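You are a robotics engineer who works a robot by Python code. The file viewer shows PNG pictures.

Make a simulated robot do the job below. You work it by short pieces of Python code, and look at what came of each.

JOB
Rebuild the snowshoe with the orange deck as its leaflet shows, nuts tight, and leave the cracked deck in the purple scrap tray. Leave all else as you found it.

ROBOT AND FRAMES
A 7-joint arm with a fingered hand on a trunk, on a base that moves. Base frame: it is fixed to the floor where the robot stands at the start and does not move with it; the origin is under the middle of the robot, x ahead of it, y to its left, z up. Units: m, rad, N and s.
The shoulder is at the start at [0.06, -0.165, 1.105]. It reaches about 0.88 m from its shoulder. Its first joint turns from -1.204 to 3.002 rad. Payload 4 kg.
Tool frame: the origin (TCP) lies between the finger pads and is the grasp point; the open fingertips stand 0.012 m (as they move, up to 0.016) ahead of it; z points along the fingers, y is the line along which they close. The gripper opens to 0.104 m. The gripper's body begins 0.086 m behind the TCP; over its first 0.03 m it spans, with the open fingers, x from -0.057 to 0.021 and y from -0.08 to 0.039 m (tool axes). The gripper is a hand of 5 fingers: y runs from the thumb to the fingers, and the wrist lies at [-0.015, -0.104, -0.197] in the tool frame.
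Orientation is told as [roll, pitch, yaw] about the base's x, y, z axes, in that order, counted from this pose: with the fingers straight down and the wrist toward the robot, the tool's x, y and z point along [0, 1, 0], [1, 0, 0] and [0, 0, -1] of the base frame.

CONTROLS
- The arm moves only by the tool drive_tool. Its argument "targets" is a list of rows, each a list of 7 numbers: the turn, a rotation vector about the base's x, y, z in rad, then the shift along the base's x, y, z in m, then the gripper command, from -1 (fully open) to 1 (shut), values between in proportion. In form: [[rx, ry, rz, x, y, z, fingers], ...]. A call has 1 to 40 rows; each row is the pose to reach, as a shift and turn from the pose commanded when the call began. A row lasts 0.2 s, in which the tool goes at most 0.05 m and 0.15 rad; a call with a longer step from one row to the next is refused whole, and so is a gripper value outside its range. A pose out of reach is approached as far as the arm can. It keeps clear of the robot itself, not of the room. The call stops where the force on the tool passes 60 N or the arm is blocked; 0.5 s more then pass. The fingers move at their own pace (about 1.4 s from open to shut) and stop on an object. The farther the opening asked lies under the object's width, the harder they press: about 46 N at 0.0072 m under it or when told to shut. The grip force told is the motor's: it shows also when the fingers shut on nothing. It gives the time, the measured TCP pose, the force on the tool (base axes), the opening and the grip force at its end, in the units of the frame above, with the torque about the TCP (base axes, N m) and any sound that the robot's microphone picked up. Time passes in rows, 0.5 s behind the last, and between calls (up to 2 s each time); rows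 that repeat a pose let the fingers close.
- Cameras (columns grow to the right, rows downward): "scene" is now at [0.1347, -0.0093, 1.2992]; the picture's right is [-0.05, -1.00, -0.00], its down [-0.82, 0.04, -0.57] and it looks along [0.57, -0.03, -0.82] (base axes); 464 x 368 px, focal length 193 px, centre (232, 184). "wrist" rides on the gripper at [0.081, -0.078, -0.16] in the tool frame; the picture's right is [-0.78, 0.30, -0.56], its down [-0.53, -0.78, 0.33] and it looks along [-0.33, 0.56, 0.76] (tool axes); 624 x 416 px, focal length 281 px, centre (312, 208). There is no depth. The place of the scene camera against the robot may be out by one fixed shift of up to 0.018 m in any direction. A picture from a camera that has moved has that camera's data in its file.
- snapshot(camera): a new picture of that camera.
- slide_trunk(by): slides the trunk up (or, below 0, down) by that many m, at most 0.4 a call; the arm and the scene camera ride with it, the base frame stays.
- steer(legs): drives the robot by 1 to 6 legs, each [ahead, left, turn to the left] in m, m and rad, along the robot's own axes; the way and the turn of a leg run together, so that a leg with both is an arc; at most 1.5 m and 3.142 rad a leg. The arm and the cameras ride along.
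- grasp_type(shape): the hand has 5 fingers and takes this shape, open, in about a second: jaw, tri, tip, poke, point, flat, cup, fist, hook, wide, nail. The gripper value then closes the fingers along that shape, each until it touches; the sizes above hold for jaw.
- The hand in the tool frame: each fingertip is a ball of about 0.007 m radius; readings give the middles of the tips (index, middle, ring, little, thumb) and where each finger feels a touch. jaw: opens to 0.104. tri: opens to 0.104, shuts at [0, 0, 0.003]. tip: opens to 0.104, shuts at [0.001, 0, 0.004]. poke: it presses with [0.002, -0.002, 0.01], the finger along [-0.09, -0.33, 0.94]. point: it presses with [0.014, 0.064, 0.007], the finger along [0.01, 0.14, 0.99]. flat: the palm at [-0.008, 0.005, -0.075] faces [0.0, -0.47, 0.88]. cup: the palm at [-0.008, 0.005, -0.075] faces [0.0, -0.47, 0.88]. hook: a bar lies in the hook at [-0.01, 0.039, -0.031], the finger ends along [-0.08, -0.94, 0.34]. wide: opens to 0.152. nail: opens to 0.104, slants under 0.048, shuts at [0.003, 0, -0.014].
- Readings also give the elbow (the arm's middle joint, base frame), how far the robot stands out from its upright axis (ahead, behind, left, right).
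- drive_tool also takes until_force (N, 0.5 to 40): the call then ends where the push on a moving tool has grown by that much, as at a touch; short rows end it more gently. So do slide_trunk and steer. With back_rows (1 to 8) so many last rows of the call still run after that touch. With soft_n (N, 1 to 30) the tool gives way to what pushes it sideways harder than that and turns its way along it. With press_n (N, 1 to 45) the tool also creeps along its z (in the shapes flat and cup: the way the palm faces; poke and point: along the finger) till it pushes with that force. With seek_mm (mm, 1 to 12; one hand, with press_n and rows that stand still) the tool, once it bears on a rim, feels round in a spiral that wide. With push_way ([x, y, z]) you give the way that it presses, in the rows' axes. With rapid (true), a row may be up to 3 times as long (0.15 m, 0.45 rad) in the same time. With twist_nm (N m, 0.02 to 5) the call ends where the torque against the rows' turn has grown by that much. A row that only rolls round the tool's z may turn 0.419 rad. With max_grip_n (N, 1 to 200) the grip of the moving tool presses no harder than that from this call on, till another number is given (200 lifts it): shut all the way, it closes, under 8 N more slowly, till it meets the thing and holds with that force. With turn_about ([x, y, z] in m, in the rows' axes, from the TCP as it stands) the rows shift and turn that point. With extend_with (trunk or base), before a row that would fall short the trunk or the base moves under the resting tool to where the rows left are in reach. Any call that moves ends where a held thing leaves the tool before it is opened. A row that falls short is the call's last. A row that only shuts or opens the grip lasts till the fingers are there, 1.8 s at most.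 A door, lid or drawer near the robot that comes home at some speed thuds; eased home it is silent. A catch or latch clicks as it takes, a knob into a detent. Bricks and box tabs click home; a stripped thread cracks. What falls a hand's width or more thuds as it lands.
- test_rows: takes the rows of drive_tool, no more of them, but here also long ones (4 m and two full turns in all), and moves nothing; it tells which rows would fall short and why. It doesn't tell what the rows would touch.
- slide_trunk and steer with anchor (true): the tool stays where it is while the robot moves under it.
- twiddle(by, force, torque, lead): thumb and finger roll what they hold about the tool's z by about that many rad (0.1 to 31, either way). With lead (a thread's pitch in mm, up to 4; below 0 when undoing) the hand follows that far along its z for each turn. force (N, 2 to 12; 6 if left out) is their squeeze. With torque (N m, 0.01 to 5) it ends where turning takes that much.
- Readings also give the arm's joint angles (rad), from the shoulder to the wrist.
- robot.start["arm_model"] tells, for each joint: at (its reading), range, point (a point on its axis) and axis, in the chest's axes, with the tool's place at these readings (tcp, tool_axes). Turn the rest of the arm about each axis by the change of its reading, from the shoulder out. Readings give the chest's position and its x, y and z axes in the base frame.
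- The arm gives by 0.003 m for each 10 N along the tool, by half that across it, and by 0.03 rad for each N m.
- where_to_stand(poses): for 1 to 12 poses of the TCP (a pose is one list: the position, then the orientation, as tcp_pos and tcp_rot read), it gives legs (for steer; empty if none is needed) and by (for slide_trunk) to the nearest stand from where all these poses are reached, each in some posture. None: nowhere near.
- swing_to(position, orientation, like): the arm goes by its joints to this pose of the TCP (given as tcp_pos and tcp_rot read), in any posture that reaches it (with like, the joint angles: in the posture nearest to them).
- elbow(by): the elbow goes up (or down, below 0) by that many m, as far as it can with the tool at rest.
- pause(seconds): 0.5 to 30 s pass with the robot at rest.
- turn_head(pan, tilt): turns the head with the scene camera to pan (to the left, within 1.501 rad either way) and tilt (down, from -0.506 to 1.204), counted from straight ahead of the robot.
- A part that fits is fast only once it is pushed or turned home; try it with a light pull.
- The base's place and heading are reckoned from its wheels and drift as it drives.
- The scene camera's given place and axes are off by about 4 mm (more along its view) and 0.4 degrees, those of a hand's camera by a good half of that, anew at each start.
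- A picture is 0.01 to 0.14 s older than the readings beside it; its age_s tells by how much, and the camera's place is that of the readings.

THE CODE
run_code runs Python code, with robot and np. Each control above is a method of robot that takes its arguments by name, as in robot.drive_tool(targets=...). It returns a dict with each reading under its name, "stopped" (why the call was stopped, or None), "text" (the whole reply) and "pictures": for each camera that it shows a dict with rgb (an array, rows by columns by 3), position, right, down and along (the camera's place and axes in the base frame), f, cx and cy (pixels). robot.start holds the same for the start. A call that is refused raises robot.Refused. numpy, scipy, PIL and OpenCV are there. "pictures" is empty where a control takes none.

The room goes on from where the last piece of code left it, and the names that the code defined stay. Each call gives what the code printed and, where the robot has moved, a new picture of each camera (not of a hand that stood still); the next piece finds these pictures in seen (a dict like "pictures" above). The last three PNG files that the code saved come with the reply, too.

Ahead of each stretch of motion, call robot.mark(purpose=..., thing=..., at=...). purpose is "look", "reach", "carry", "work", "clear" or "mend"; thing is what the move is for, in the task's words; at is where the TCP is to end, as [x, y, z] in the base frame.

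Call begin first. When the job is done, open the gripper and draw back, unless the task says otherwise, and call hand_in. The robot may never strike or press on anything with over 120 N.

Request:
begin()

```text
The code runs in /workdir/runs/start0.
time_s: 0.0
tcp_pos: [0.5005, -0.3767, 0.9525]
tcp_rot: [0.001, 0.0, 0.001]
ft_force: [-0.9, 0.7, 0.2]
moment: [-0.02, 0.0, -0.02]
width: 0.1035
grip_force: 0.0
shape: jaw
fingertips: [[0.0059, 0.0585, 0.0025], [-0.0111, 0.0586, 0.0043], [-0.0281, 0.0596, 0.0006], [-0.0422, 0.0564, -0.0196], [0.0005, -0.0593, 0.0024]]
joint angles: [0.545, 1.407, -0.297, 1.948, -1.883, 1.269, -2.702]
elbow: [0.1089, -0.4978, 1.0664]
trunk travel left (down, up): [-0.6, 0.31]
robot x, y, heading: [0.0015, -0.0016, 0.004]
stands out: [0.577, 0.24, 0.24, 0.574]
chest position: [0.0019, -0.0047, 1.1055]
chest axes: [[1.0, 0.0, -0.0016], [0.0, 1.0, 0.0039], [0.0016, -0.0039, 1.0]]
head pan, tilt: [-0.052, 0.965]
at 0 s; pictures: scene, wrist
```

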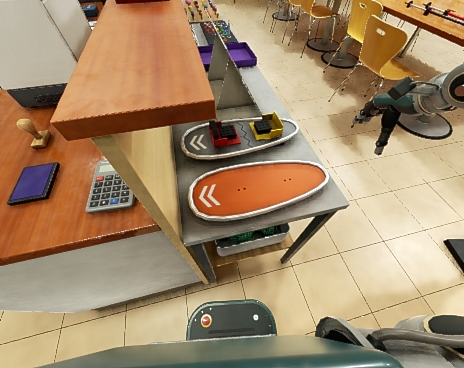

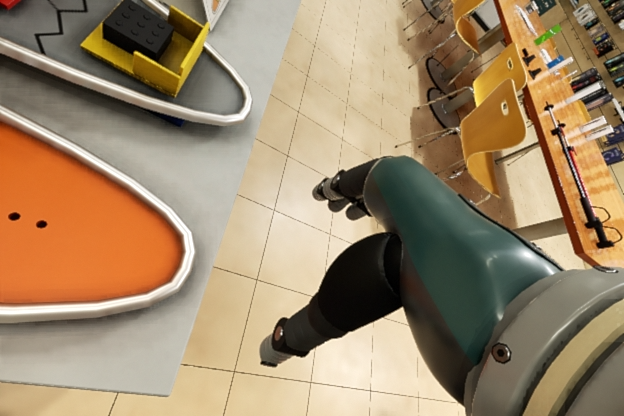

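```python
import numpy as np, json
from PIL import Image
print({k:v for k,v in robot.start.items() if k not in('pictures',)})
P=robot.start['pictures']
for k,p in P.items():
    print(k,{a:b for a,b in p.items() if a!='rgb'})
def save(p,name,box=None,s=3):
    im=Image.fromarray(np.asarray(p['rgb']).astype('uint8'))
    if box: im=im.crop(box)
    im=im.resize((int(im.width*s),int(im.height*s)),Image.LANCZOS); im.save(name)
save(P['scene'],'a.png',s=3)
save(P['scene'],'b.png',(160,0,360,260),5)
save(P['wrist'],'c.png',s=2)
```

```text
{'stopped': None, 'text': 'time_s: 0.0\ntcp_pos: [0.5005, -0.3767, 0.9525]\ntcp_rot: [0.001, 0.0, 0.001]\nft_force: [-0.9, 0.7, 0.2]\nmoment: [-0.02, 0.0, -0.02]\nwidth: 0.1035\ngrip_force: 0.0\nshape: jaw\nfingertips: [[0.0059, 0.0585, 0.0025], [-0.0111, 0.0586, 0.0043], [-0.0281, 0.0596, 0.0006], [-0.0422, 0.0564, -0.0196], [0.0005, -0.0593, 0.0024]]\njoint angles: [0.545, 1.407, -0.297, 1.948, -1.883, 1.269, -2.702]\nelbow: [0.1089, -0.4978, 1.0664]\ntrunk travel left (down, up): [-0.6, 0.31]\nrobot x, y, heading: [0.0015, -0.0016, 0.004]\nstands out: [0.577, 0.24, 0.24, 0.574]\nchest position: [0.0019, -0.0047, 1.1055]\nchest axes: [[1.0, 0.0, -0.0016], [0.0, 1.0, 0.0039], [0.0016, -0.0039, 1.0]]\nhead pan, tilt: [-0.052, 0.965]', 'time_s': 0.0, 'tcp_pos': [0.5005, -0.3767, 0.9525], 'tcp_rot': [0.001, 0.0, 0.001], 'ft_force': [-0.9, 0.7, 0.2], 'moment': [-0.02, 0.0, -0.02], 'width': 0.1035, 'grip_force': 0.0, 'shape': 'jaw', 'fingertips': [[0.0059, 0.0585, 0.0025], [-0.0111, 0.0586, 0.0043], [-0.0281, 0.0596, 0.0006], [-0.0422, 0.0564, -0.0196], [0.0005, -0.0593, 0.0024]], 'joint angles': [0.545, 1.407, -0.297, 1.948, -1.883, 1.269, -2.702], 'elbow': [0.1089, -0.4978, 1.0664], 'trunk travel left (down, up)': [-0.6, 0.31], 'robot x, y,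 heading': [0.0015, -0.0016, 0.004], 'stands out': [0.577, 0.24, 0.24, 0.574], 'chest position': [0.0019, -0.0047, 1.1055], 'chest axes': [[1.0, 0.0, -0.0016], [0.0, 1.0, 0.0039], [0.0016, -0.0039, 1.0]], 'head pan, tilt': [-0.052, 0.965], 'arm_model': {'at': [0.54524, 1.40743, -0.29723, 1.94814, -1.88391, 1.26973, -2.70107], 'range': [[-1.15192, 2.96706], [-0.40143, 2.56563], [-2.56563, 2.56563], [0.03491, 2.51327], [-2.86234, 2.86234], [-2.00713, 2.00713], [-3.00197, 3.00197]], 'point': [[0.0583, -0.0907, 0.0004], [0.0583, -0.1607, 0.0006], [0.0669, -0.2614, -0.0131], [0.1064, -0.4954, -0.0403], [0.2039, -0.4715, -0.012], [0.3928, -0.3825, 0.0494], [0.426, -0.3828, 0.0055]], 'axis': [[0.0, -1.0, 0.0039], [-0.8542, -0.002, -0.5199], [0.0845, -0.9872, -0.135], [-0.2404, -0.1517, 0.9588], [0.8678, 0.409, 0.2823], [-0.3398, 0.9028, -0.2635], [0.6037, -0.0055, -0.7972]], 'slides': [False, False, False, False, False, False, False], 'tcp': [0.4977, -0.3689, -0.1477], 'tool_axes': [[0.0001, 1.0, -0.0068], [1.0, -0.0001, 0.0024], [0.0024, -0.0068, -1.0]]}}
scene {'position': array([ 0.1347, -0.0093,  1.2992]), 'right': array([-0.0518, -0.9987, -0.0038]), 'down': array([-0.8221,  0.0448, -0.5676]), 'along': array([ 0.567 , -0.0263, -0.8233]), 'f': 192.8, 'cx': 232.0, 'cy': 184.0, 'age_s': 0.049}
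wrist {'position': array([ 0.4221, -0.2961,  1.1129]), 'right': array([ 0.2974, -0.776 ,  0.5563]), 'down': array([-0.7763, -0.5357, -0.3323]), 'along': array([ 0.5558, -0.333 , -0.7617]), 'f': 280.8, 'cx': 312.0, 'cy': 208.0, 'age_s': 0.033}
at 0 s; pictures: a.png, b.png, c.png
```

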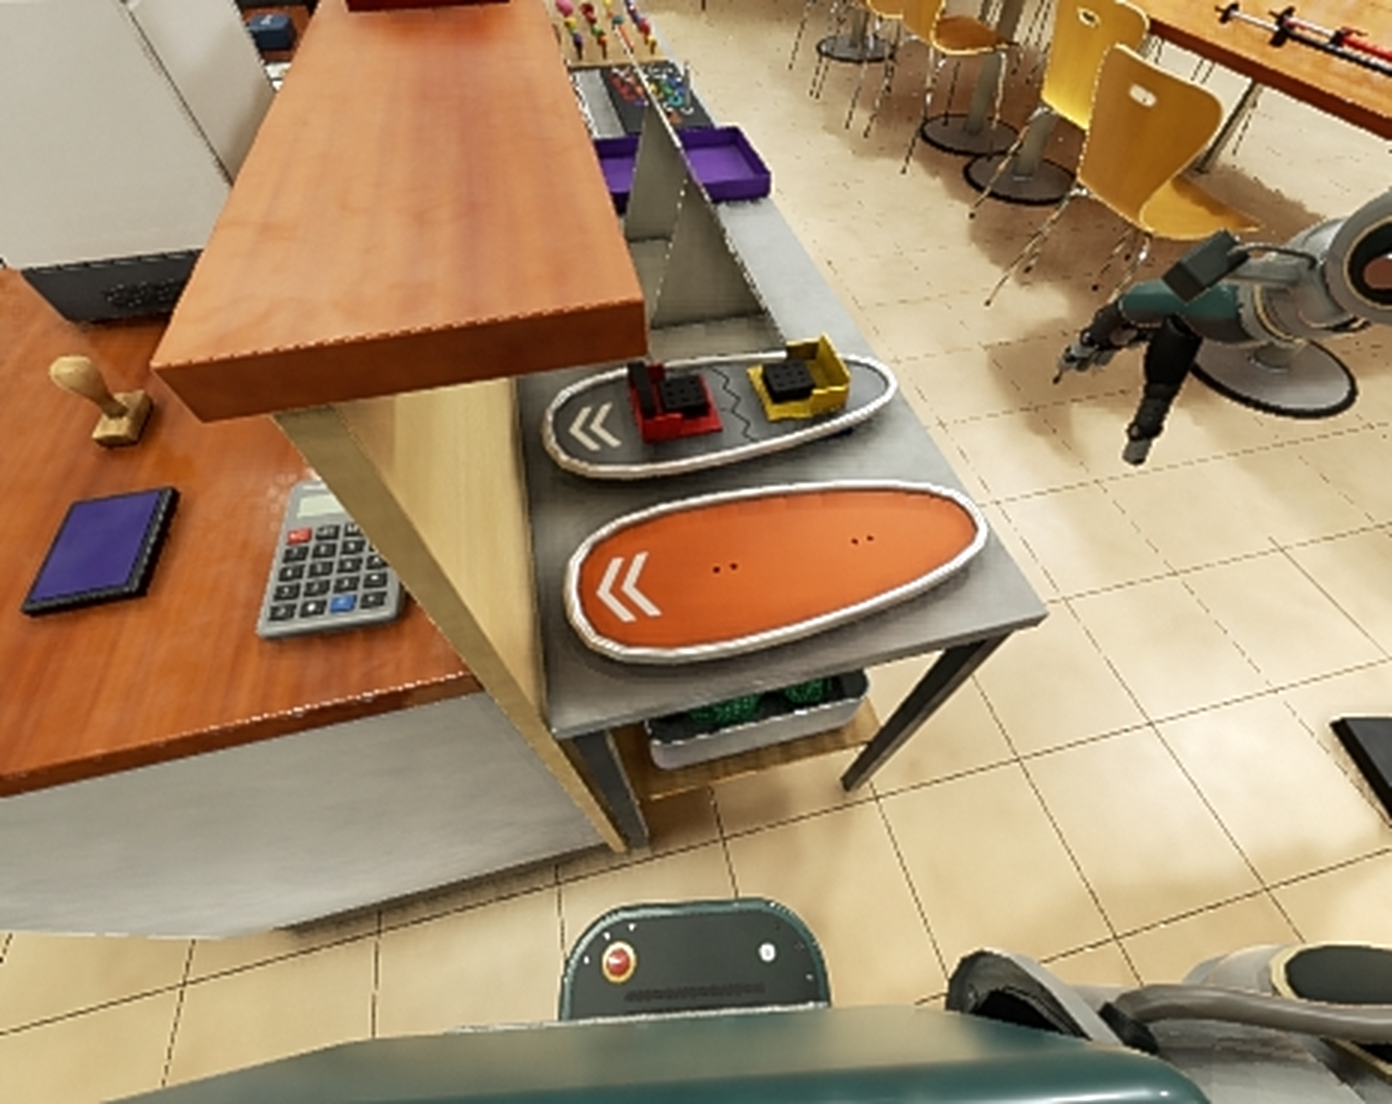

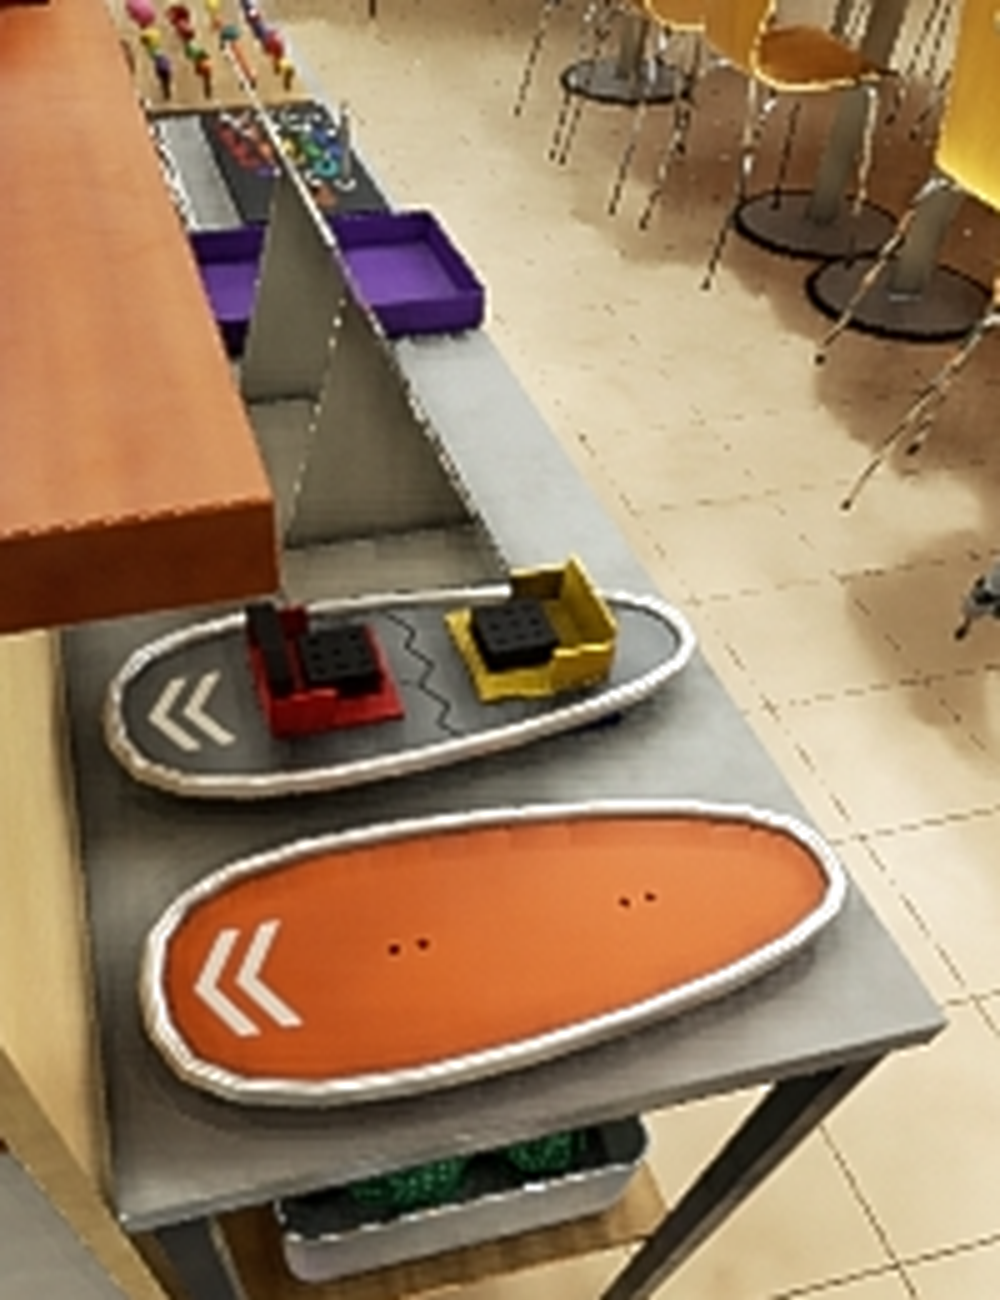

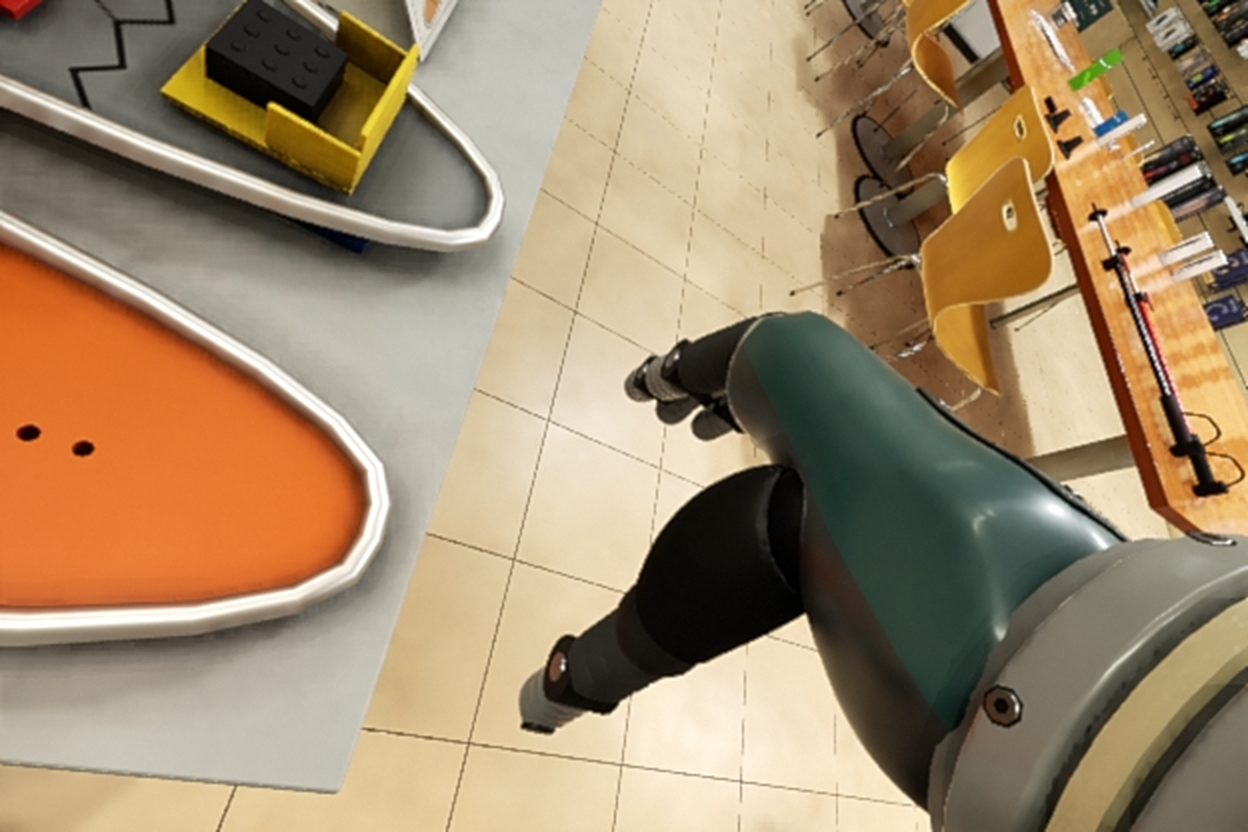

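```python
def ray(p,u,v):
    d=np.array(p['along'])+(u-p['cx'])/p['f']*np.array(p['right'])+(v-p['cy'])/p['f']*np.array(p['down'])
    return np.array(p['position']),d/np.linalg.norm(d)
def tri(*obs):
    A=np.zeros((3,3));b=np.zeros(3);R=[]
    for p,u,v in obs:
        o,d=ray(p,u,v);M=np.eye(3)-np.outer(d,d);A+=M;b+=M@o;R.append((o,d))
    x=np.linalg.solve(A,b)
    return x.round(4),[round(float(np.linalg.norm(np.cross(x-o,d))),4) for o,d in R]
def onz(p,u,v,z):
    o,d=ray(p,u,v);return (o+d*(z-o[2])/d[2]).round(4)
def proj(p,x):
    d=np.array(x)-np.array(p['position']);z=d@p['along']
    return np.array([p['cx']+p['f']*(d@p['right'])/z,p['cy']+p['f']*(d@p['down'])/z])
S0,W0=P['scene'],P['wrist']
def sb(u,v): return (S0,160+u/5,v/5)
def wc(u,v): return (W0,u/2,v/2)
print('corner',tri(sb(945,1022),wc(338,792)))
print('hole',tri(sb(625,902),wc(28,433)))
print('hole',tri(sb(650,897),wc(83,448)))
print('yellow corner',tri(sb(481,697),wc(162,90)))
print('yellow top far',tri(sb(575,557),wc(418,45)))
print('tail',tri(sb(693,640),wc(500,205)))
```

```text
corner (array([ 0.3929, -0.3715,  0.7888]), [0.0005, 0.0005])
hole (array([ 0.4715, -0.1903,  0.8136]), [0.0022, 0.0022])
hole (array([ 0.4752, -0.207 ,  0.8126]), [0.0022, 0.0022])
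yellow corner (array([ 0.6407, -0.1206,  0.8261]), [0.0049, 0.0049])
yellow top far (array([ 0.7385, -0.1956,  0.87  ]), [0.0025, 0.0025])
tail (array([ 0.7021, -0.2828,  0.8322]), [0.0063, 0.0063])
at 0 s; pictures: none, as the robot has not moved
```

```python
for n,(u,v,z) in dict(c1=(945,1022,.79),c2=(122,1220,.79),edge=(480,330,.79),edge2=(320,100,.79),back=(62,630,.79),
   tray_nr=(483,330,.79),tray_top_nr=(485,290,.83),tray_top_fr=(428,212,.83),leaf_b=(510,575,.79),leaf_b2=(465,520,.79),leaf_back=(285,545,.79),
   otoe=(150,980,.81),otail=(843,880,.81),gtoe=(108,720,.83),gtail=(693,640,.83),h1=(394,949,.81),h2=(423,944,.81),h3=(625,902,.81),h4=(650,897,.81)).items():
    print(n,onz(*sb(u,v),z))
def sa(u,v): return (S0,u/3,v/3)
for n,(u,v,z) in dict(ch1=(985,303,0),ch2=(972,217,0),base=(1270,415,0),base_l=(1195,370,0),blk=(1332,720,0.02),blk2=(1392,830,0.02),leg=(847,790,0),leg2=(630,848,0),seat=(1255,230,.45),cnt=(645,300,1.1),cnt2=(645,355,1.06),cntf=(545,0,1.1)).items():
    print(n,onz(*sa(u,v),z))
for u,v in [(338,792),(603,0),(0,765)]: print(onz(*wc(u,v),.79))
```

```text
c1 [ 0.3926 -0.3701  0.79  ]
c2 [0.2998 0.1101 0.79  ]
edge [ 1.2717 -0.1996  0.79  ]
edge2 [ 2.0325 -0.0437  0.79  ]
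back [0.7838 0.2009 0.79  ]
tray_nr [ 1.2715 -0.2029  0.79  ]
tray_top_nr [ 1.2719 -0.2011  0.83  ]
tray_top_fr [ 1.4812 -0.1589  0.83  ]
leaf_b [ 0.8345 -0.1715  0.79  ]
leaf_b2 [ 0.916  -0.1423  0.79  ]
leaf_back [0.8879 0.0194 0.79  ]
otoe [0.4353 0.1014 0.81  ]
otail [ 0.4857 -0.3318  0.81  ]
gtoe [0.6349 0.1409 0.83  ]
gtail [ 0.695  -0.2826  0.83  ]
h1 [ 0.4493 -0.0443  0.81  ]
h2 [ 0.4519 -0.0621  0.81  ]
h3 [ 0.4762 -0.1907  0.81  ]
h4 [ 0.4792 -0.2071  0.81  ]
ch1 [ 2.1366 -1.2274  0.    ]
ch2 [ 2.8003 -1.3934  0.    ]
base [ 1.4671 -1.9376  0.    ]
base_l [ 1.7006 -1.8178  0.    ]
blk [ 0.4844 -1.442   0.02  ]
blk2 [ 0.262  -1.4115  0.02  ]
leg [ 0.399  -0.3392  0.    ]
leg2 [0.3123 0.1197 0.    ]
seat [ 1.7544 -1.6985  0.45  ]
cnt [0.4564 0.0053 1.1   ]
cnt2 [0.4582 0.0084 1.06  ]
cntf [1.1037 0.1268 1.1   ]
[ 0.3927 -0.3716  0.79  ]
[ 1.0962 -0.2402  0.79  ]
[ 0.3698 -0.2561  0.79  ]
at 0 s; pictures: none, as the robot has not moved
```

```python
robot.mark(purpose="look",thing="free floor beside the table",at=[0.5,-0.377,0.9525])
r=robot.turn_head(pan=-1.15,tilt=0.85)
print(r['text'])
S1=r['pictures'].get('scene') or robot.snapshot(camera='scene')['pictures']['scene']
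save(S1,'a.png',s=3)
```

```text
time_s: 1.7
tcp_pos: [0.5004, -0.3768, 0.9527]
tcp_rot: [0.001, 0.001, 0.001]
ft_force: [-0.6, -0.3, -0.3]
moment: [-0.01, -0.01, -0.02]
width: 0.1035
grip_force: 0.1
shape: jaw
fingertips: [[0.0059, 0.0585, 0.0025], [-0.0111, 0.0586, 0.0043], [-0.0281, 0.0596, 0.0006], [-0.0422, 0.0564, -0.0196], [0.0005, -0.0593, 0.0024]]
joint angles: [0.546, 1.407, -0.297, 1.948, -1.881, 1.271, -2.702]
elbow: [0.1089, -0.4978, 1.0664]
trunk travel left (down, up): [-0.6, 0.31]
robot x, y, heading: [0.0015, -0.0016, 0.004]
stands out: [0.577, 0.24, 0.24, 0.574]
chest position: [0.0019, -0.0048, 1.1055]
chest axes: [[1.0, 0.0, -0.0015], [0.0, 1.0, 0.0039], [0.0015, -0.0039, 1.0]]
head pan, tilt: [-1.148, 0.85]
at 2 s; pictures: scene, wrist, a.png
```

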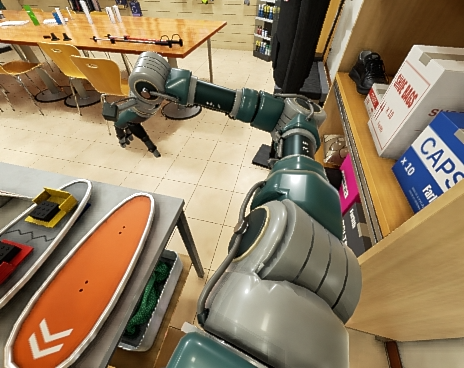

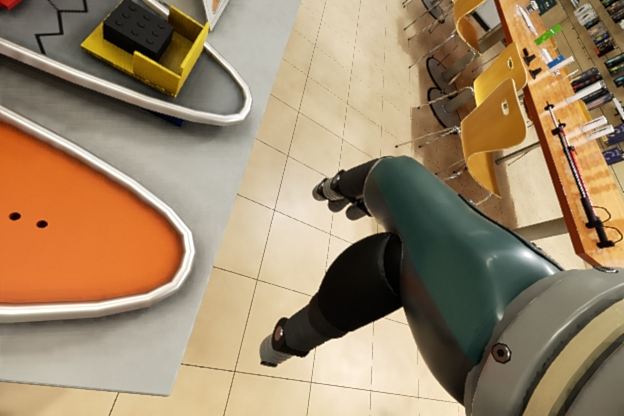

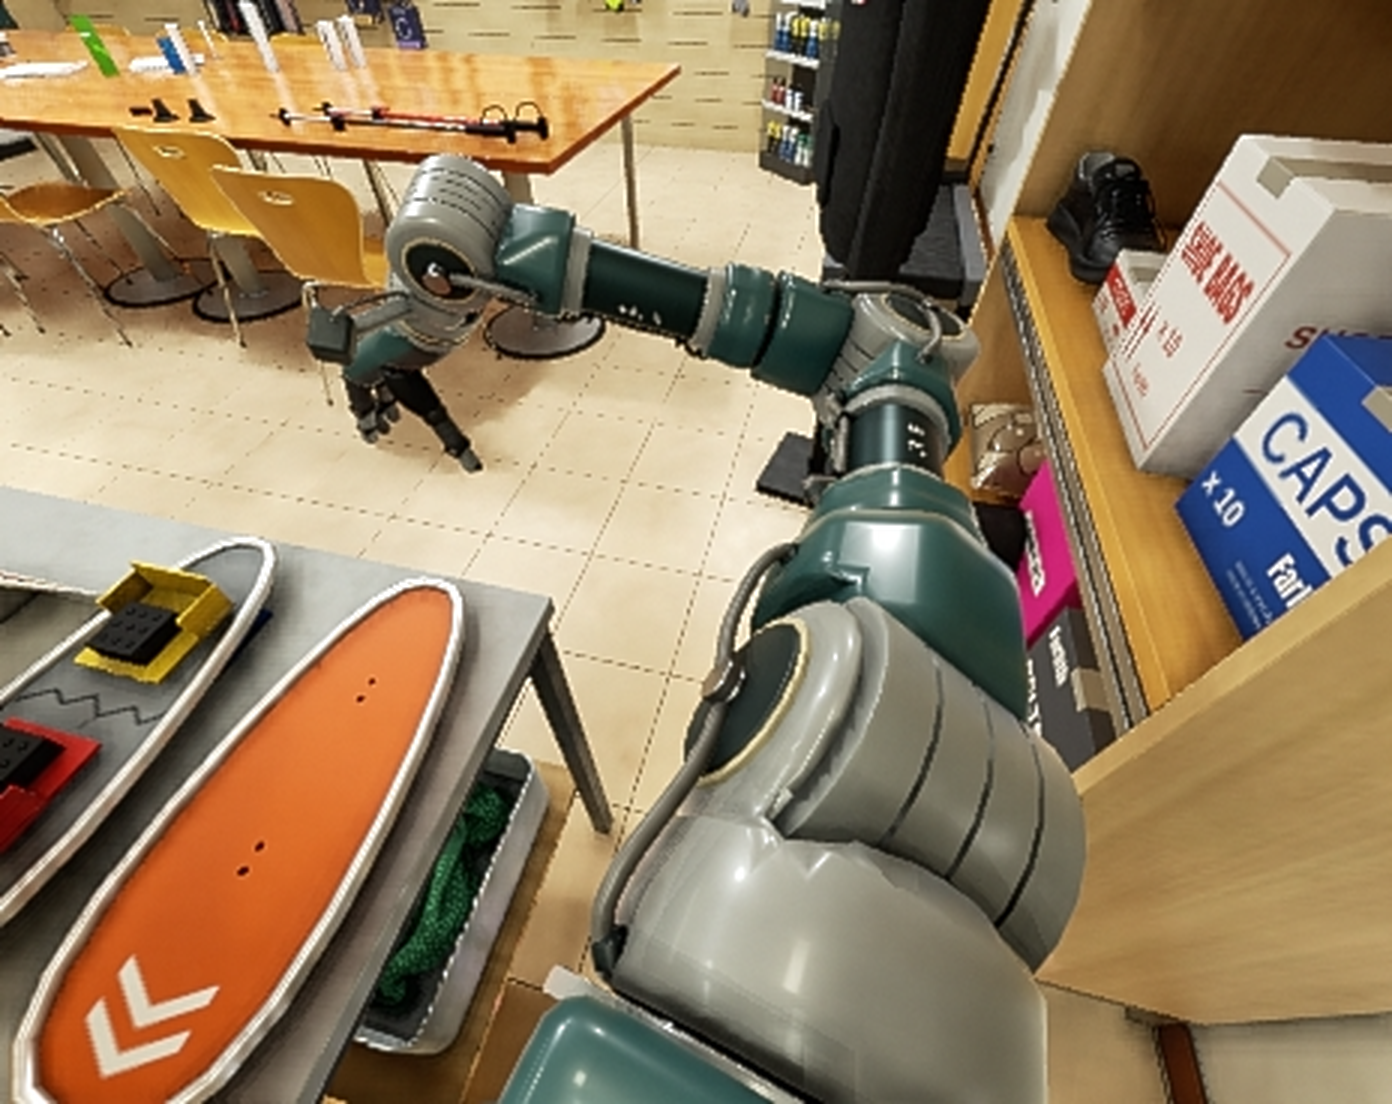

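```python
print({a:b for a,b in S1.items() if a!='rgb'})
def s1(u,v): return (S1,u/3,v/3)
for n,(u,v,z) in dict(corner=(552,600,.79),leg=(603,832,0),p1=(1040,975,0),p2=(1130,1005,0),p3=(1200,1022,0),p4=(1392,1015,0),pc=(838,952,0),blk=(757,490,0),blk2=(790,433,0),blk3=(815,505,0),tb=(545,355,0),chair=(330,402,0),ch2=(237,345,0),far=(950,480,0)).items():
    print(n,onz(*s1(u,v),z))
for z in [.6,.7,.8,.9,1.0]:
    print(z,onz(*s1(1145,715),z),onz(*s1(1010,220),z),onz(*s1(1392,545),z))
save(S1,'a.png',(240,100,464,368),5)
```

```text
{'position': array([ 0.0893, -0.088 ,  1.309 ]), 'right': array([-9.119e-01, -4.105e-01, -2.000e-04]), 'down': array([-0.3094,  0.6878, -0.6567]), 'along': array([ 0.2697, -0.5987, -0.7542]), 'f': 192.8, 'cx': 232.0, 'cy': 184.0, 'age_s': 0.049}
corner [ 0.3916 -0.37    0.79  ]
leg [ 0.4148 -0.3319  0.    ]
p1 [-0.4397 -0.4483 -0.    ]
p2 [-0.5884 -0.4677  0.    ]
p3 [-0.6997 -0.492   0.    ]
p4 [-1.0102 -0.6423  0.    ]
pc [-0.0928 -0.3305  0.    ]
blk [ 0.485 -1.458  0.   ]
blk2 [ 0.4808 -1.7941  0.    ]
blk3 [ 0.2896 -1.4683  0.    ]
tb [ 1.6023 -1.879   0.    ]
chair [ 2.1679 -1.248   0.    ]
ch2 [ 2.8739 -1.3972  0.    ]
far [-0.0902 -1.7708  0.    ]
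0.6 [-0.3072 -0.6341  0.6   ] [-4.0000e-04 -2.3733e+00  6.0000e-01] [-0.6932 -1.1337  0.6   ]
0.7 [-0.2513 -0.557   0.7   ] [ 0.0122 -2.051   0.7   ] [-0.5828 -0.9862  0.7   ]
0.8 [-0.1954 -0.48    0.8   ] [ 0.0249 -1.7286  0.8   ] [-0.4725 -0.8387  0.8   ]
0.9 [-0.1394 -0.403   0.9   ] [ 0.0375 -1.4063  0.9   ] [-0.3621 -0.6912  0.9   ]
1.0 [-0.0835 -0.326   1.    ] [ 0.0502 -1.084   1.    ] [-0.2517 -0.5437  1.    ]
at 2 s; pictures: a.png
```

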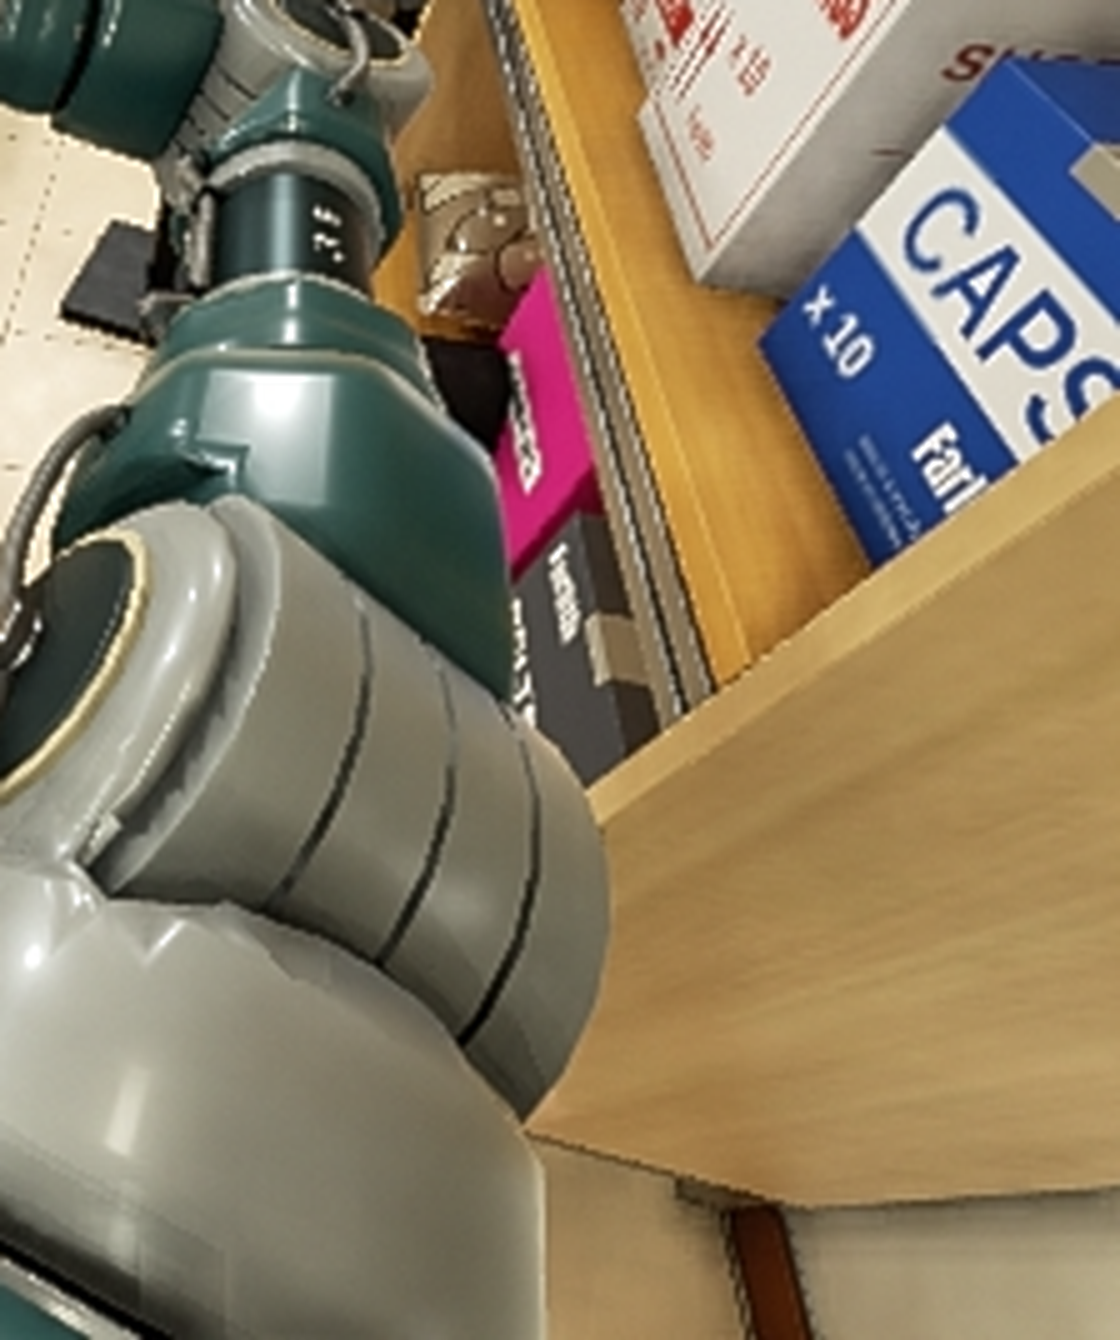

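```python
robot.mark(purpose="look",thing="free floor on the left",at=[0.5,-0.377,0.9525])
r=robot.turn_head(pan=1.15,tilt=0.7)
S2=r['pictures']['scene']
print({a:b for a,b in S2.items() if a!='rgb'})
save(S2,'a.png',s=3)
```

```text
Traceback (most recent call last):
  File "code6", line 4, in <module>
    S2=r['pictures']['scene']
       ~~~~~~~~~~~~~^^^^^^^^^
KeyError: 'scene'
at 4 s; pictures: scene, wrist
```

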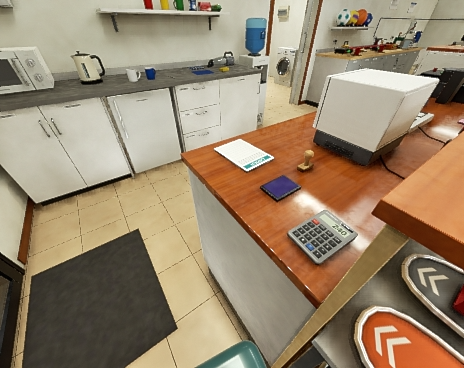

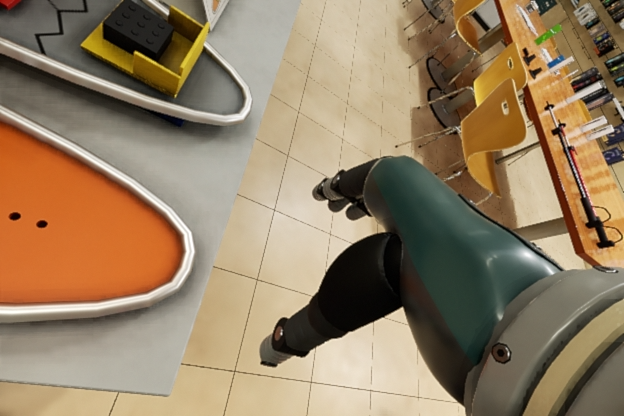

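```python
S2=seen['scene']
print({a:b for a,b in S2.items() if a!='rgb'})
save(S2,'a.png',s=3)
print(robot.where_to_stand(poses=[[0.68,-0.15,0.85,0,0,1.76],[0.65,0.0,0.85,0,0,1.76],[1.35,0.0,0.9,0,0,1.76]]))
```

```text
{'position': array([0.0927, 0.086 , 1.3241]), 'right': array([ 0.9132, -0.4075, -0.0029]), 'down': array([-0.2634, -0.5848, -0.7672]), 'along': array([ 0.3109,  0.7014, -0.6413]), 'f': 192.8, 'cx': 232.0, 'cy': 184.0, 'age_s': 0.05}
{'stopped': None, 'text': 'legs: [[0.825, -0.6, 0.0], [0.0, 0.0, 1.571]]\nby: 0.0', 'legs': [[0.825, -0.6, 0.0], [0.0, 0.0, 1.571]], 'by': 0.0, 'pictures': {}}
at 4 s; pictures: scene, wrist, a.png
```

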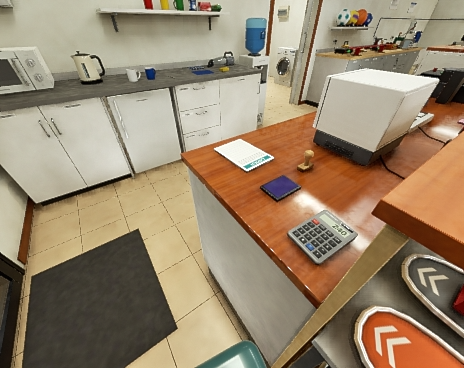

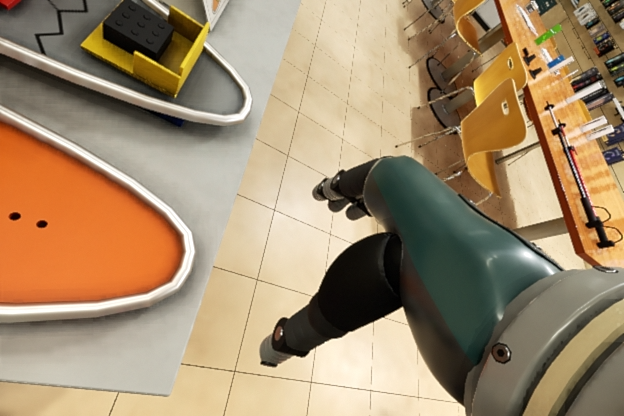

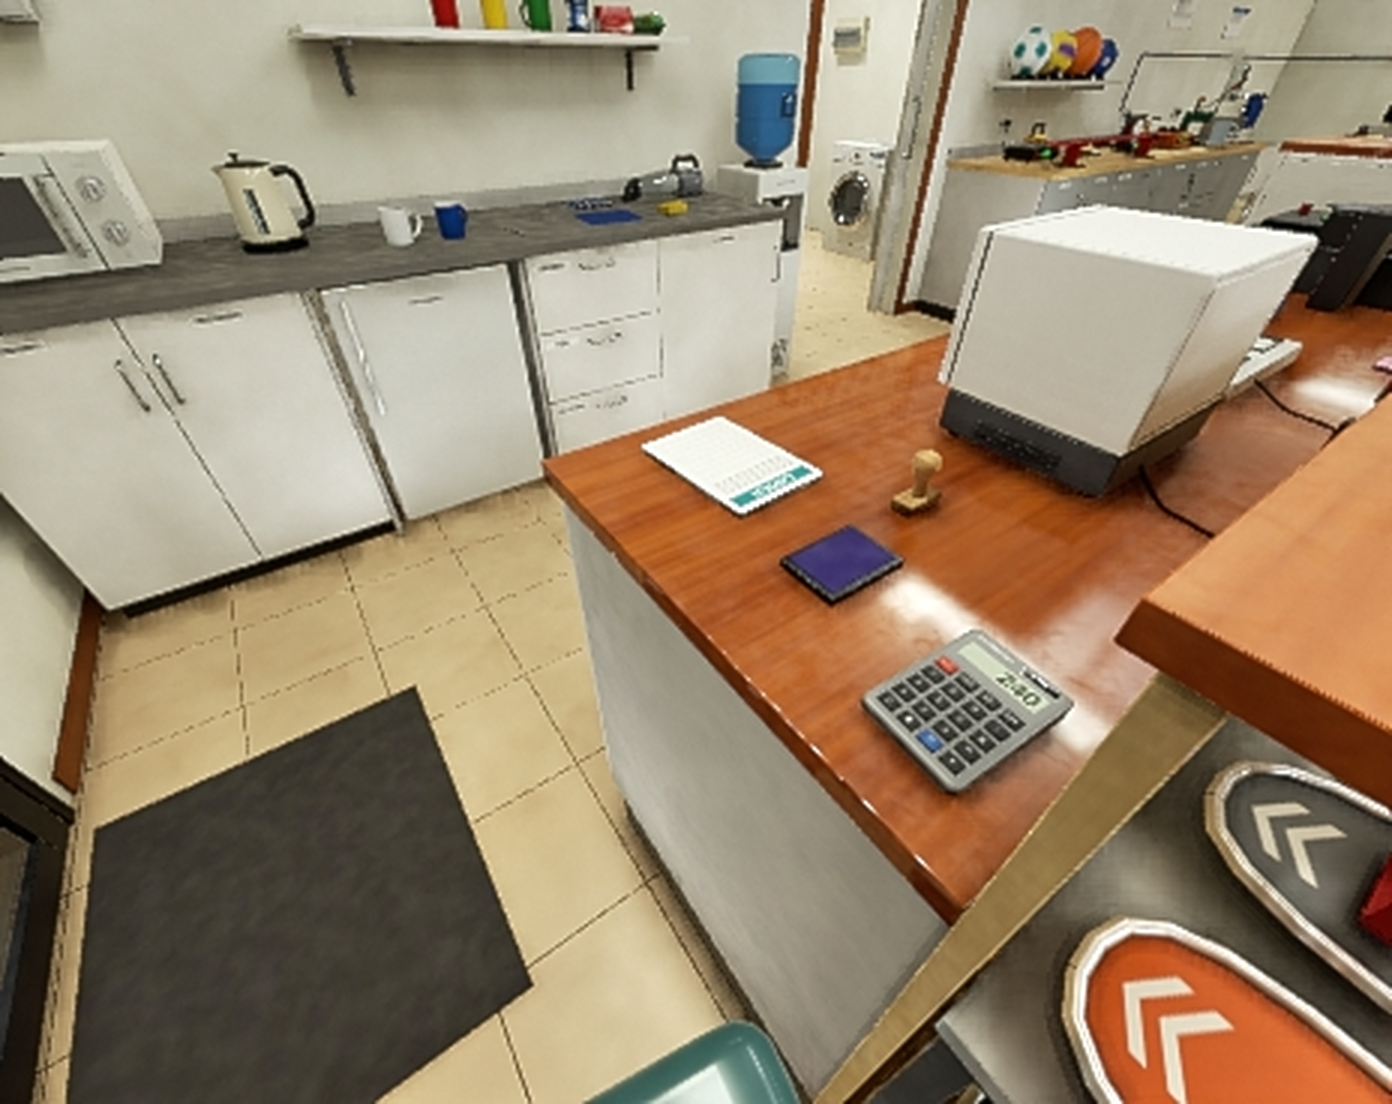

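```python
def s2(u,v): return (S2,u/3,v/3)
C=np.array([0.392,-0.3705]); TH=0.192
A_=np.array([np.cos(TH),np.sin(TH)]);B_=np.array([-np.sin(TH),np.cos(TH)])
def ab(x): 
    d=np.array(x[:2])-C; return np.array([d@A_,d@B_,x[2]]).round(3)
for n,o in dict(slab_t=(sa(155,368),s2(1143,600)),slab_b=(sa(200,420),s2(1116,640)),tblback=(sa(553,732),s2(938,1018)),calc=(sa(298,535),s2(945,665)),chev=(sa(597,594),s2(1122,985),s1(104,1076))).items():
    x,e=tri(*o);print(n,x,e,ab(x))
z=tri(sa(155,368),s2(1143,600))[0][2]
print(ab(onz(*sa(645,300),z)),ab(onz(*sa(545,0),z)))
for n,(u,v,z) in dict(leg=(603,832,0),p1=(1040,975,0),p2=(1130,1005,0),sk=(1155,1030,0),pc=(838,952,0),blk=(757,490,0),blk3=(815,505,0),chair=(330,402,0)).items():
    print(n,ab(onz(*s1(u,v),z)))
for n,(u,v,z) in dict(w=(100,620,0),w2=(80,790,0),cn=(635,830,0),t1=(650,882,0),t2=(580,762,0)).items():
    print(n,ab(onz(*s2(u,v),z)))
for z in [.7,.75,.8,.85,.9,.95]:
    print(z,ab(onz(*s1(1120,730),z)),ab(onz(*s1(1145,715),z)),ab(onz(*s1(1000,250),z)))
print(ab([0,0,0]))
```

```text
slab_t [0.2951 0.1546 1.1812] [0.0008, 0.0008] [0.005 0.534 1.181]
slab_b [0.2936 0.154  1.1613] [0.0005, 0.0005] [0.003 0.534 1.161]
tblback [0.3018 0.1122 0.7796] [0.0014, 0.0014] [0.004 0.491 0.78 ]
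calc [0.4186 0.2909 0.9316] [0.0021, 0.0021] [0.152 0.644 0.932]
chev [0.4168 0.0711 0.8265] [0.0006, 0.0024, 0.0021] [0.109 0.429 0.826]
[0.005 0.376 1.181] [0.395 0.373 1.181]
leg [0.03  0.034 0.   ]
p1 [-0.831  0.082 -0.   ]
p2 [-0.981  0.092  0.   ]
sk [-1.015  0.119  0.   ]
pc [-0.468  0.132  0.   ]
blk [-0.116 -1.085  0.   ]
blk3 [-0.31  -1.058  0.   ]
chair [ 1.576 -1.2    0.   ]
w [-1.021  2.612  0.   ]
w2 [-1.019  1.928  0.   ]
cn [0.023 1.08  0.   ]
t1 [-0.007  0.967  0.   ]
t2 [-0.004  1.303  0.   ]
0.7 [-0.636 -0.035  0.7  ] [-0.667 -0.06   0.7  ] [-0.645 -1.357  0.7  ]
0.75 [-0.603 -0.005  0.75 ] [-0.632 -0.028  0.75 ] [-0.612 -1.218  0.75 ]
0.8 [-0.571  0.026  0.8  ] [-0.598  0.005  0.8  ] [-0.579 -1.079  0.8  ]
0.85 [-0.539  0.056  0.85 ] [-0.563  0.037  0.85 ] [-0.546 -0.94   0.85 ]
0.9 [-0.507  0.087  0.9  ] [-0.528  0.07   0.9  ] [-0.513 -0.801  0.9  ]
0.95 [-0.474  0.117  0.95 ] [-0.493  0.102  0.95 ] [-0.48  -0.662  0.95 ]
[-0.314  0.438  0.   ]
at 4 s; pictures: none, as the robot has not moved
```

```python
TH=0.188
A_=np.array([np.cos(TH),np.sin(TH)]);B_=np.array([-np.sin(TH),np.cos(TH)])
def xy(a,b): return C+a*A_+b*B_
def leg_to(cur,tgt):
    # arc leg from pose cur to pose tgt (x,y,h)
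    d=np.array(tgt[:2])-np.array(cur[:2]);h=cur[2];dh=tgt[2]-h
    l=np.array([[np.cos(h),np.sin(h)],[-np.sin(h),np.cos(h)]])@d
    if abs(dh)>1e-6:
        V=np.array([[np.sin(dh),-(1-np.cos(dh))],[1-np.cos(dh),np.sin(dh)]])/dh
        l=np.linalg.solve(V,l)
    return [float(l[0]),float(l[1]),float(dh)]
robot.mark(purpose="reach",thing="the table's long side, in front of the snowshoe",at=[0.634,-0.332,0.9525])
robot.turn_head(pan=-1.3,tilt=0.9)
L=leg_to([0,0,0.002],[*xy(-0.26,0.37),TH]);print(L)
r=robot.steer(legs=[L]);print(r['text'])
S3=robot.snapshot(camera='scene')['pictures']['scene']
print({a:b for a,b in S3.items() if a!='rgb'})
save(S3,'a.png',s=3)
```

```text
[0.061940237642312136, -0.0618465708423881, 0.186]
time_s: 8.6
tcp_pos: [0.6259, -0.336, 0.9521]
tcp_rot: [0.001, 0.002, 0.179]
ft_force: [0.5, -0.2, -0.9]
moment: [0.02, 0.01, -0.02]
width: 0.1037
grip_force: 0.1
shape: jaw
fingertips: [[0.0059, 0.0585, 0.0025], [-0.0111, 0.0586, 0.0043], [-0.0281, 0.0596, 0.0006], [-0.0422, 0.0564, -0.0196], [0.0005, -0.0593, 0.0024]]
joint angles: [0.546, 1.408, -0.297, 1.948, -1.881, 1.271, -2.702]
elbow: [0.262, -0.5264, 1.064]
trunk travel left (down, up): [-0.6, 0.31]
robot x, y, heading: [0.0676, -0.0579, 0.181]
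stands out: [0.577, 0.24, 0.24, 0.574]
chest position: [0.0681, -0.0587, 1.1051]
chest axes: [[0.9837, 0.1797, -0.0015], [-0.1797, 0.9837, 0.0039], [0.0022, -0.0036, 1.0]]
head pan, tilt: [-1.299, 0.901]
{'position': array([ 0.1565, -0.1296,  1.3045]), 'right': array([-8.992e-01, -4.375e-01,  4.000e-04]), 'down': array([-0.3444,  0.7073, -0.6174]), 'along': array([ 0.2699, -0.5553, -0.7866]), 'f': 192.8, 'cx': 232.0, 'cy': 184.0, 'age_s': 0.031}
at 9 s; pictures: scene, wrist, a.png
```

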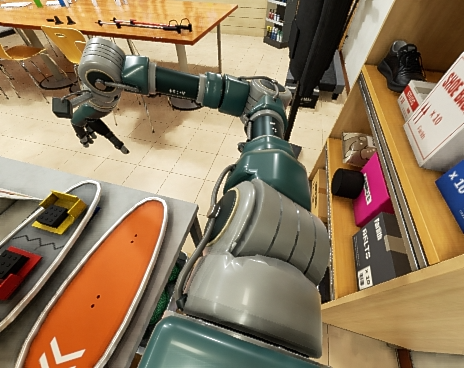

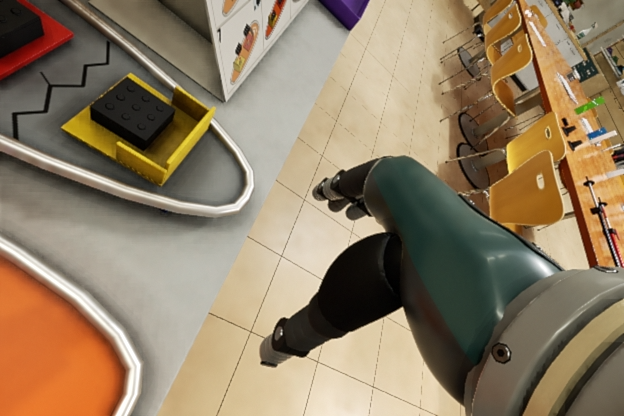

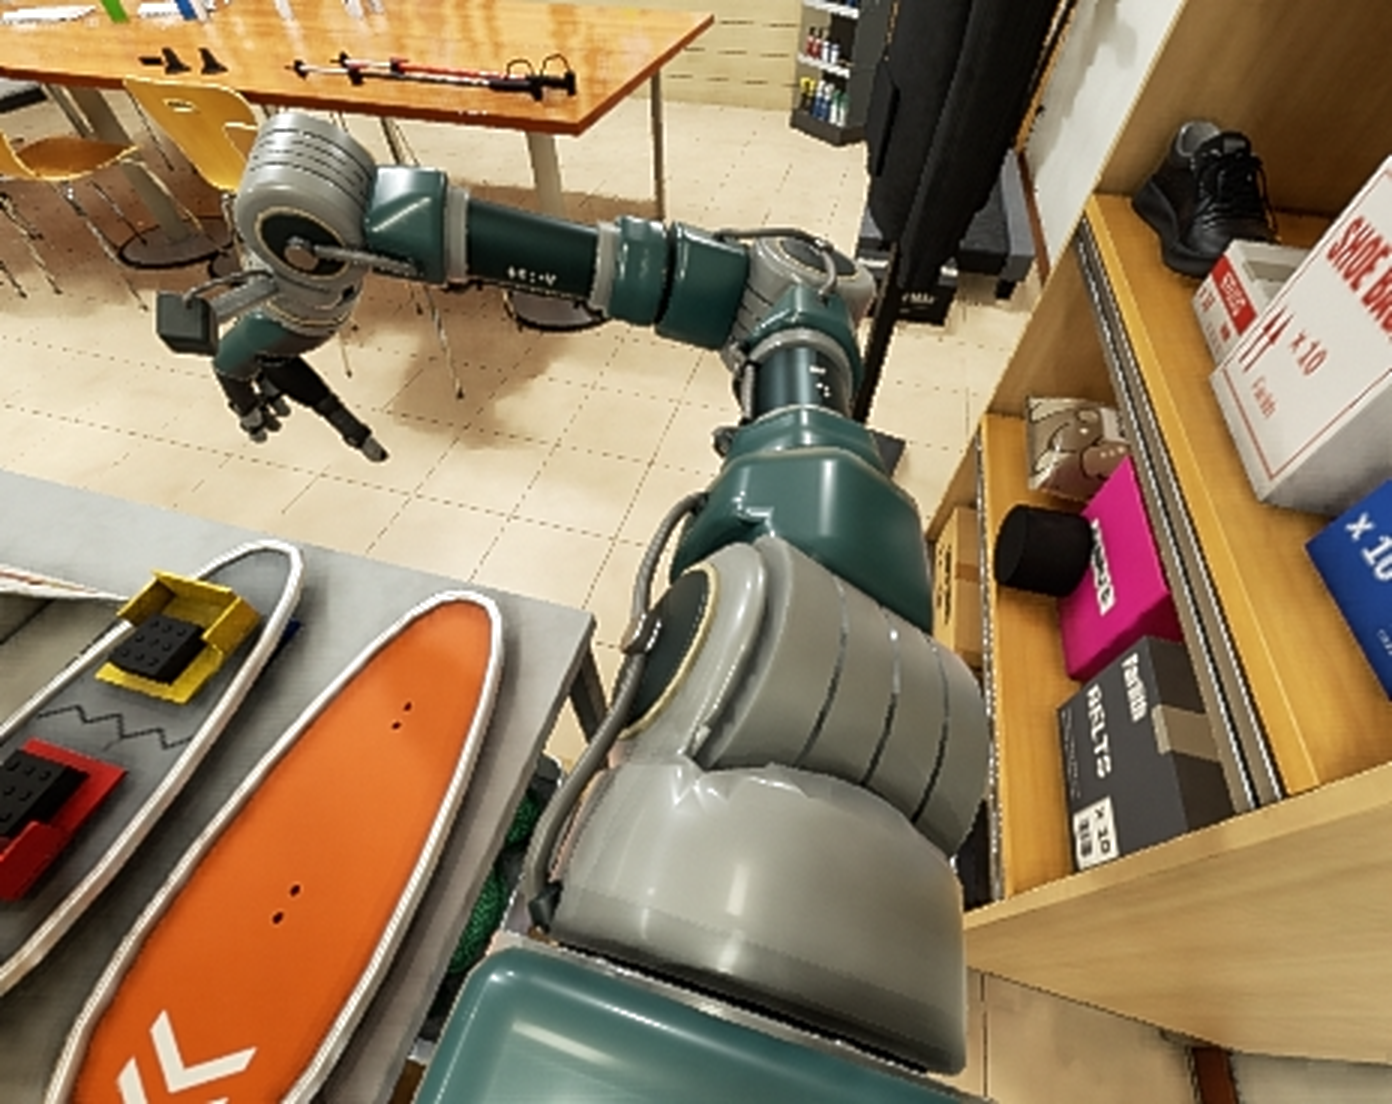

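```python
def s3(u,v): return (S3,u/3,v/3)
print('corner',ab(onz(*s3(593,615),.785)), 'robot',ab([0.0676,-0.0579,0]))
for n,(u,v,z) in dict(p1=(970,966,0),p2=(1160,1027,0),sk=(1195,1050,0),t1=(986,975,0),t2=(986,1095,0),blk=(905,440,0),blk2=(893,470,0),chair=(460,396,0),chair2=(348,375,0)).items():
    print(n,ab(onz(*s3(u,v),z)))
for n,o in dict(shelf=(s1(1150,710),s3(1285,795)),shelf2=(s1(1010,218),s3(1095,195)),caps=(s1(1175,503),s3(1306,545)),pink=(s1(1048,460),s3(1130,457))).items():
    x,e=tri(*o);print(n,x,e,ab(x))
# front edge of the side panel (a vertical line): bearings from two places
def bearing(o):
    p,d=ray(*o);return ab(p)[:2],np.array([d[:2]@A_,d[:2]@B_])
def isect(o1,o2):
    p,d=bearing(o1);q,e=bearing(o2);t=np.linalg.solve(np.c_[d,-e],q-p);return p+d*t[0]
for o in [s1(1392,590),s1(1085,795),s3(1392,805),s3(968,930),s3(1392,765),s3(968,910)]:
    p,d=bearing(o);print(p,d/np.linalg.norm(d),[ (p+d*(b-p[1])/d[1]).round(3) for b in (0.06,0.085,0.11)])
```

```text
corner [ 0.003 -0.003  0.785] robot [-0.26   0.368  0.   ]
p1 [-0.657  0.093  0.   ]
p2 [-0.975  0.097  0.   ]
sk [-1.027  0.114  0.   ]
t1 [-0.685  0.099  0.   ]
t2 [-0.679  0.267  0.   ]
blk [-0.475 -1.358  0.   ]
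blk2 [-0.444 -1.199  0.   ]
chair [ 1.098 -1.179  0.   ]
chair2 [ 1.57  -1.183  0.   ]
shelf [-0.118  -0.3743  0.9427] [0.0011, 0.0011] [-0.502  0.092  0.943]
shelf2 [ 0.0489 -1.1399  0.9866] [0.0013, 0.0013] [-0.481 -0.692  0.987]
caps [-0.1319 -0.5682  0.9719] [0.0004, 0.0004] [-0.552 -0.096  0.972]
pink [-0.1035 -0.8728  0.7859] [0.0078, 0.0078] [-0.581 -0.401  0.786]
[-0.245  0.334] [-0.76336636 -0.64596579] [array([-0.569,  0.06 ]), array([-0.539,  0.085]), array([-0.51,  0.11])]
[-0.245  0.334] [-0.76293887 -0.64647063] [array([-0.568,  0.06 ]), array([-0.539,  0.085]), array([-0.509,  0.11 ])]
[-0.186  0.281] [-0.88322387 -0.4689516 ] [array([-0.602,  0.06 ]), array([-0.555,  0.085]), array([-0.508,  0.11 ])]
[-0.186  0.281] [-0.88659643 -0.4625438 ] [array([-0.61,  0.06]), array([-0.562,  0.085]), array([-0.514,  0.11 ])]
[-0.186  0.281] [-0.8624787  -0.50609337] [array([-0.563,  0.06 ]), array([-0.52 ,  0.085]), array([-0.477,  0.11 ])]
[-0.186  0.281] [-0.86011876 -0.51009384] [array([-0.559,  0.06 ]), array([-0.516,  0.085]), array([-0.474,  0.11 ])]
at 9 s; pictures: none, as the robot has not moved
```

```python
robot.mark(purpose="reach",thing="the table's long side, in front of the snowshoe",at=[0.69,-0.63,0.952])
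r=robot.steer(legs=[[0.01,-0.3,0.004]]);print(r['text'])
S4=robot.snapshot(camera='scene')['pictures']['scene']
print({a:b for a,b in S4.items() if a!='rgb'})
print(ab([*r['robot x, y, heading'][:2],0]))
save(S4,'a.png',s=3)
```

```text
time_s: 11.3
tcp_pos: [0.6898, -0.6251, 0.9541]
tcp_rot: [0.001, 0.002, 0.18]
ft_force: [-1.0, 0.0, -0.3]
moment: [-0.03, -0.01, 0.01]
width: 0.1037
grip_force: 0.0
shape: jaw
fingertips: [[0.0059, 0.0585, 0.0025], [-0.0111, 0.0586, 0.0043], [-0.0281, 0.0596, 0.0006], [-0.0422, 0.0564, -0.0196], [0.0005, -0.0593, 0.0024]]
joint angles: [0.548, 1.405, -0.298, 1.95, -1.885, 1.274, -2.7]
elbow: [0.3272, -0.819, 1.0623]
trunk travel left (down, up): [-0.6, 0.31]
robot x, y, heading: [0.1257, -0.3469, 0.185]
stands out: [0.577, 0.24, 0.24, 0.573]
chest position: [0.1315, -0.3505, 1.1048]
chest axes: [[0.9835, 0.1808, -0.0016], [-0.1808, 0.9835, 0.0034], [0.0022, -0.003, 1.0]]
head pan, tilt: [-1.299, 0.901]
{'position': array([ 0.2195, -0.4209,  1.3045]), 'right': array([-8.987e-01, -4.385e-01,  6.000e-04]), 'down': array([-0.3452,  0.7065, -0.6178]), 'along': array([ 0.2705, -0.5554, -0.7863]), 'f': 192.8, 'cx': 232.0, 'cy': 184.0, 'age_s': 0.032}
[-0.257  0.073  0.   ]
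at 11 s; pictures: scene, wrist, a.png
```

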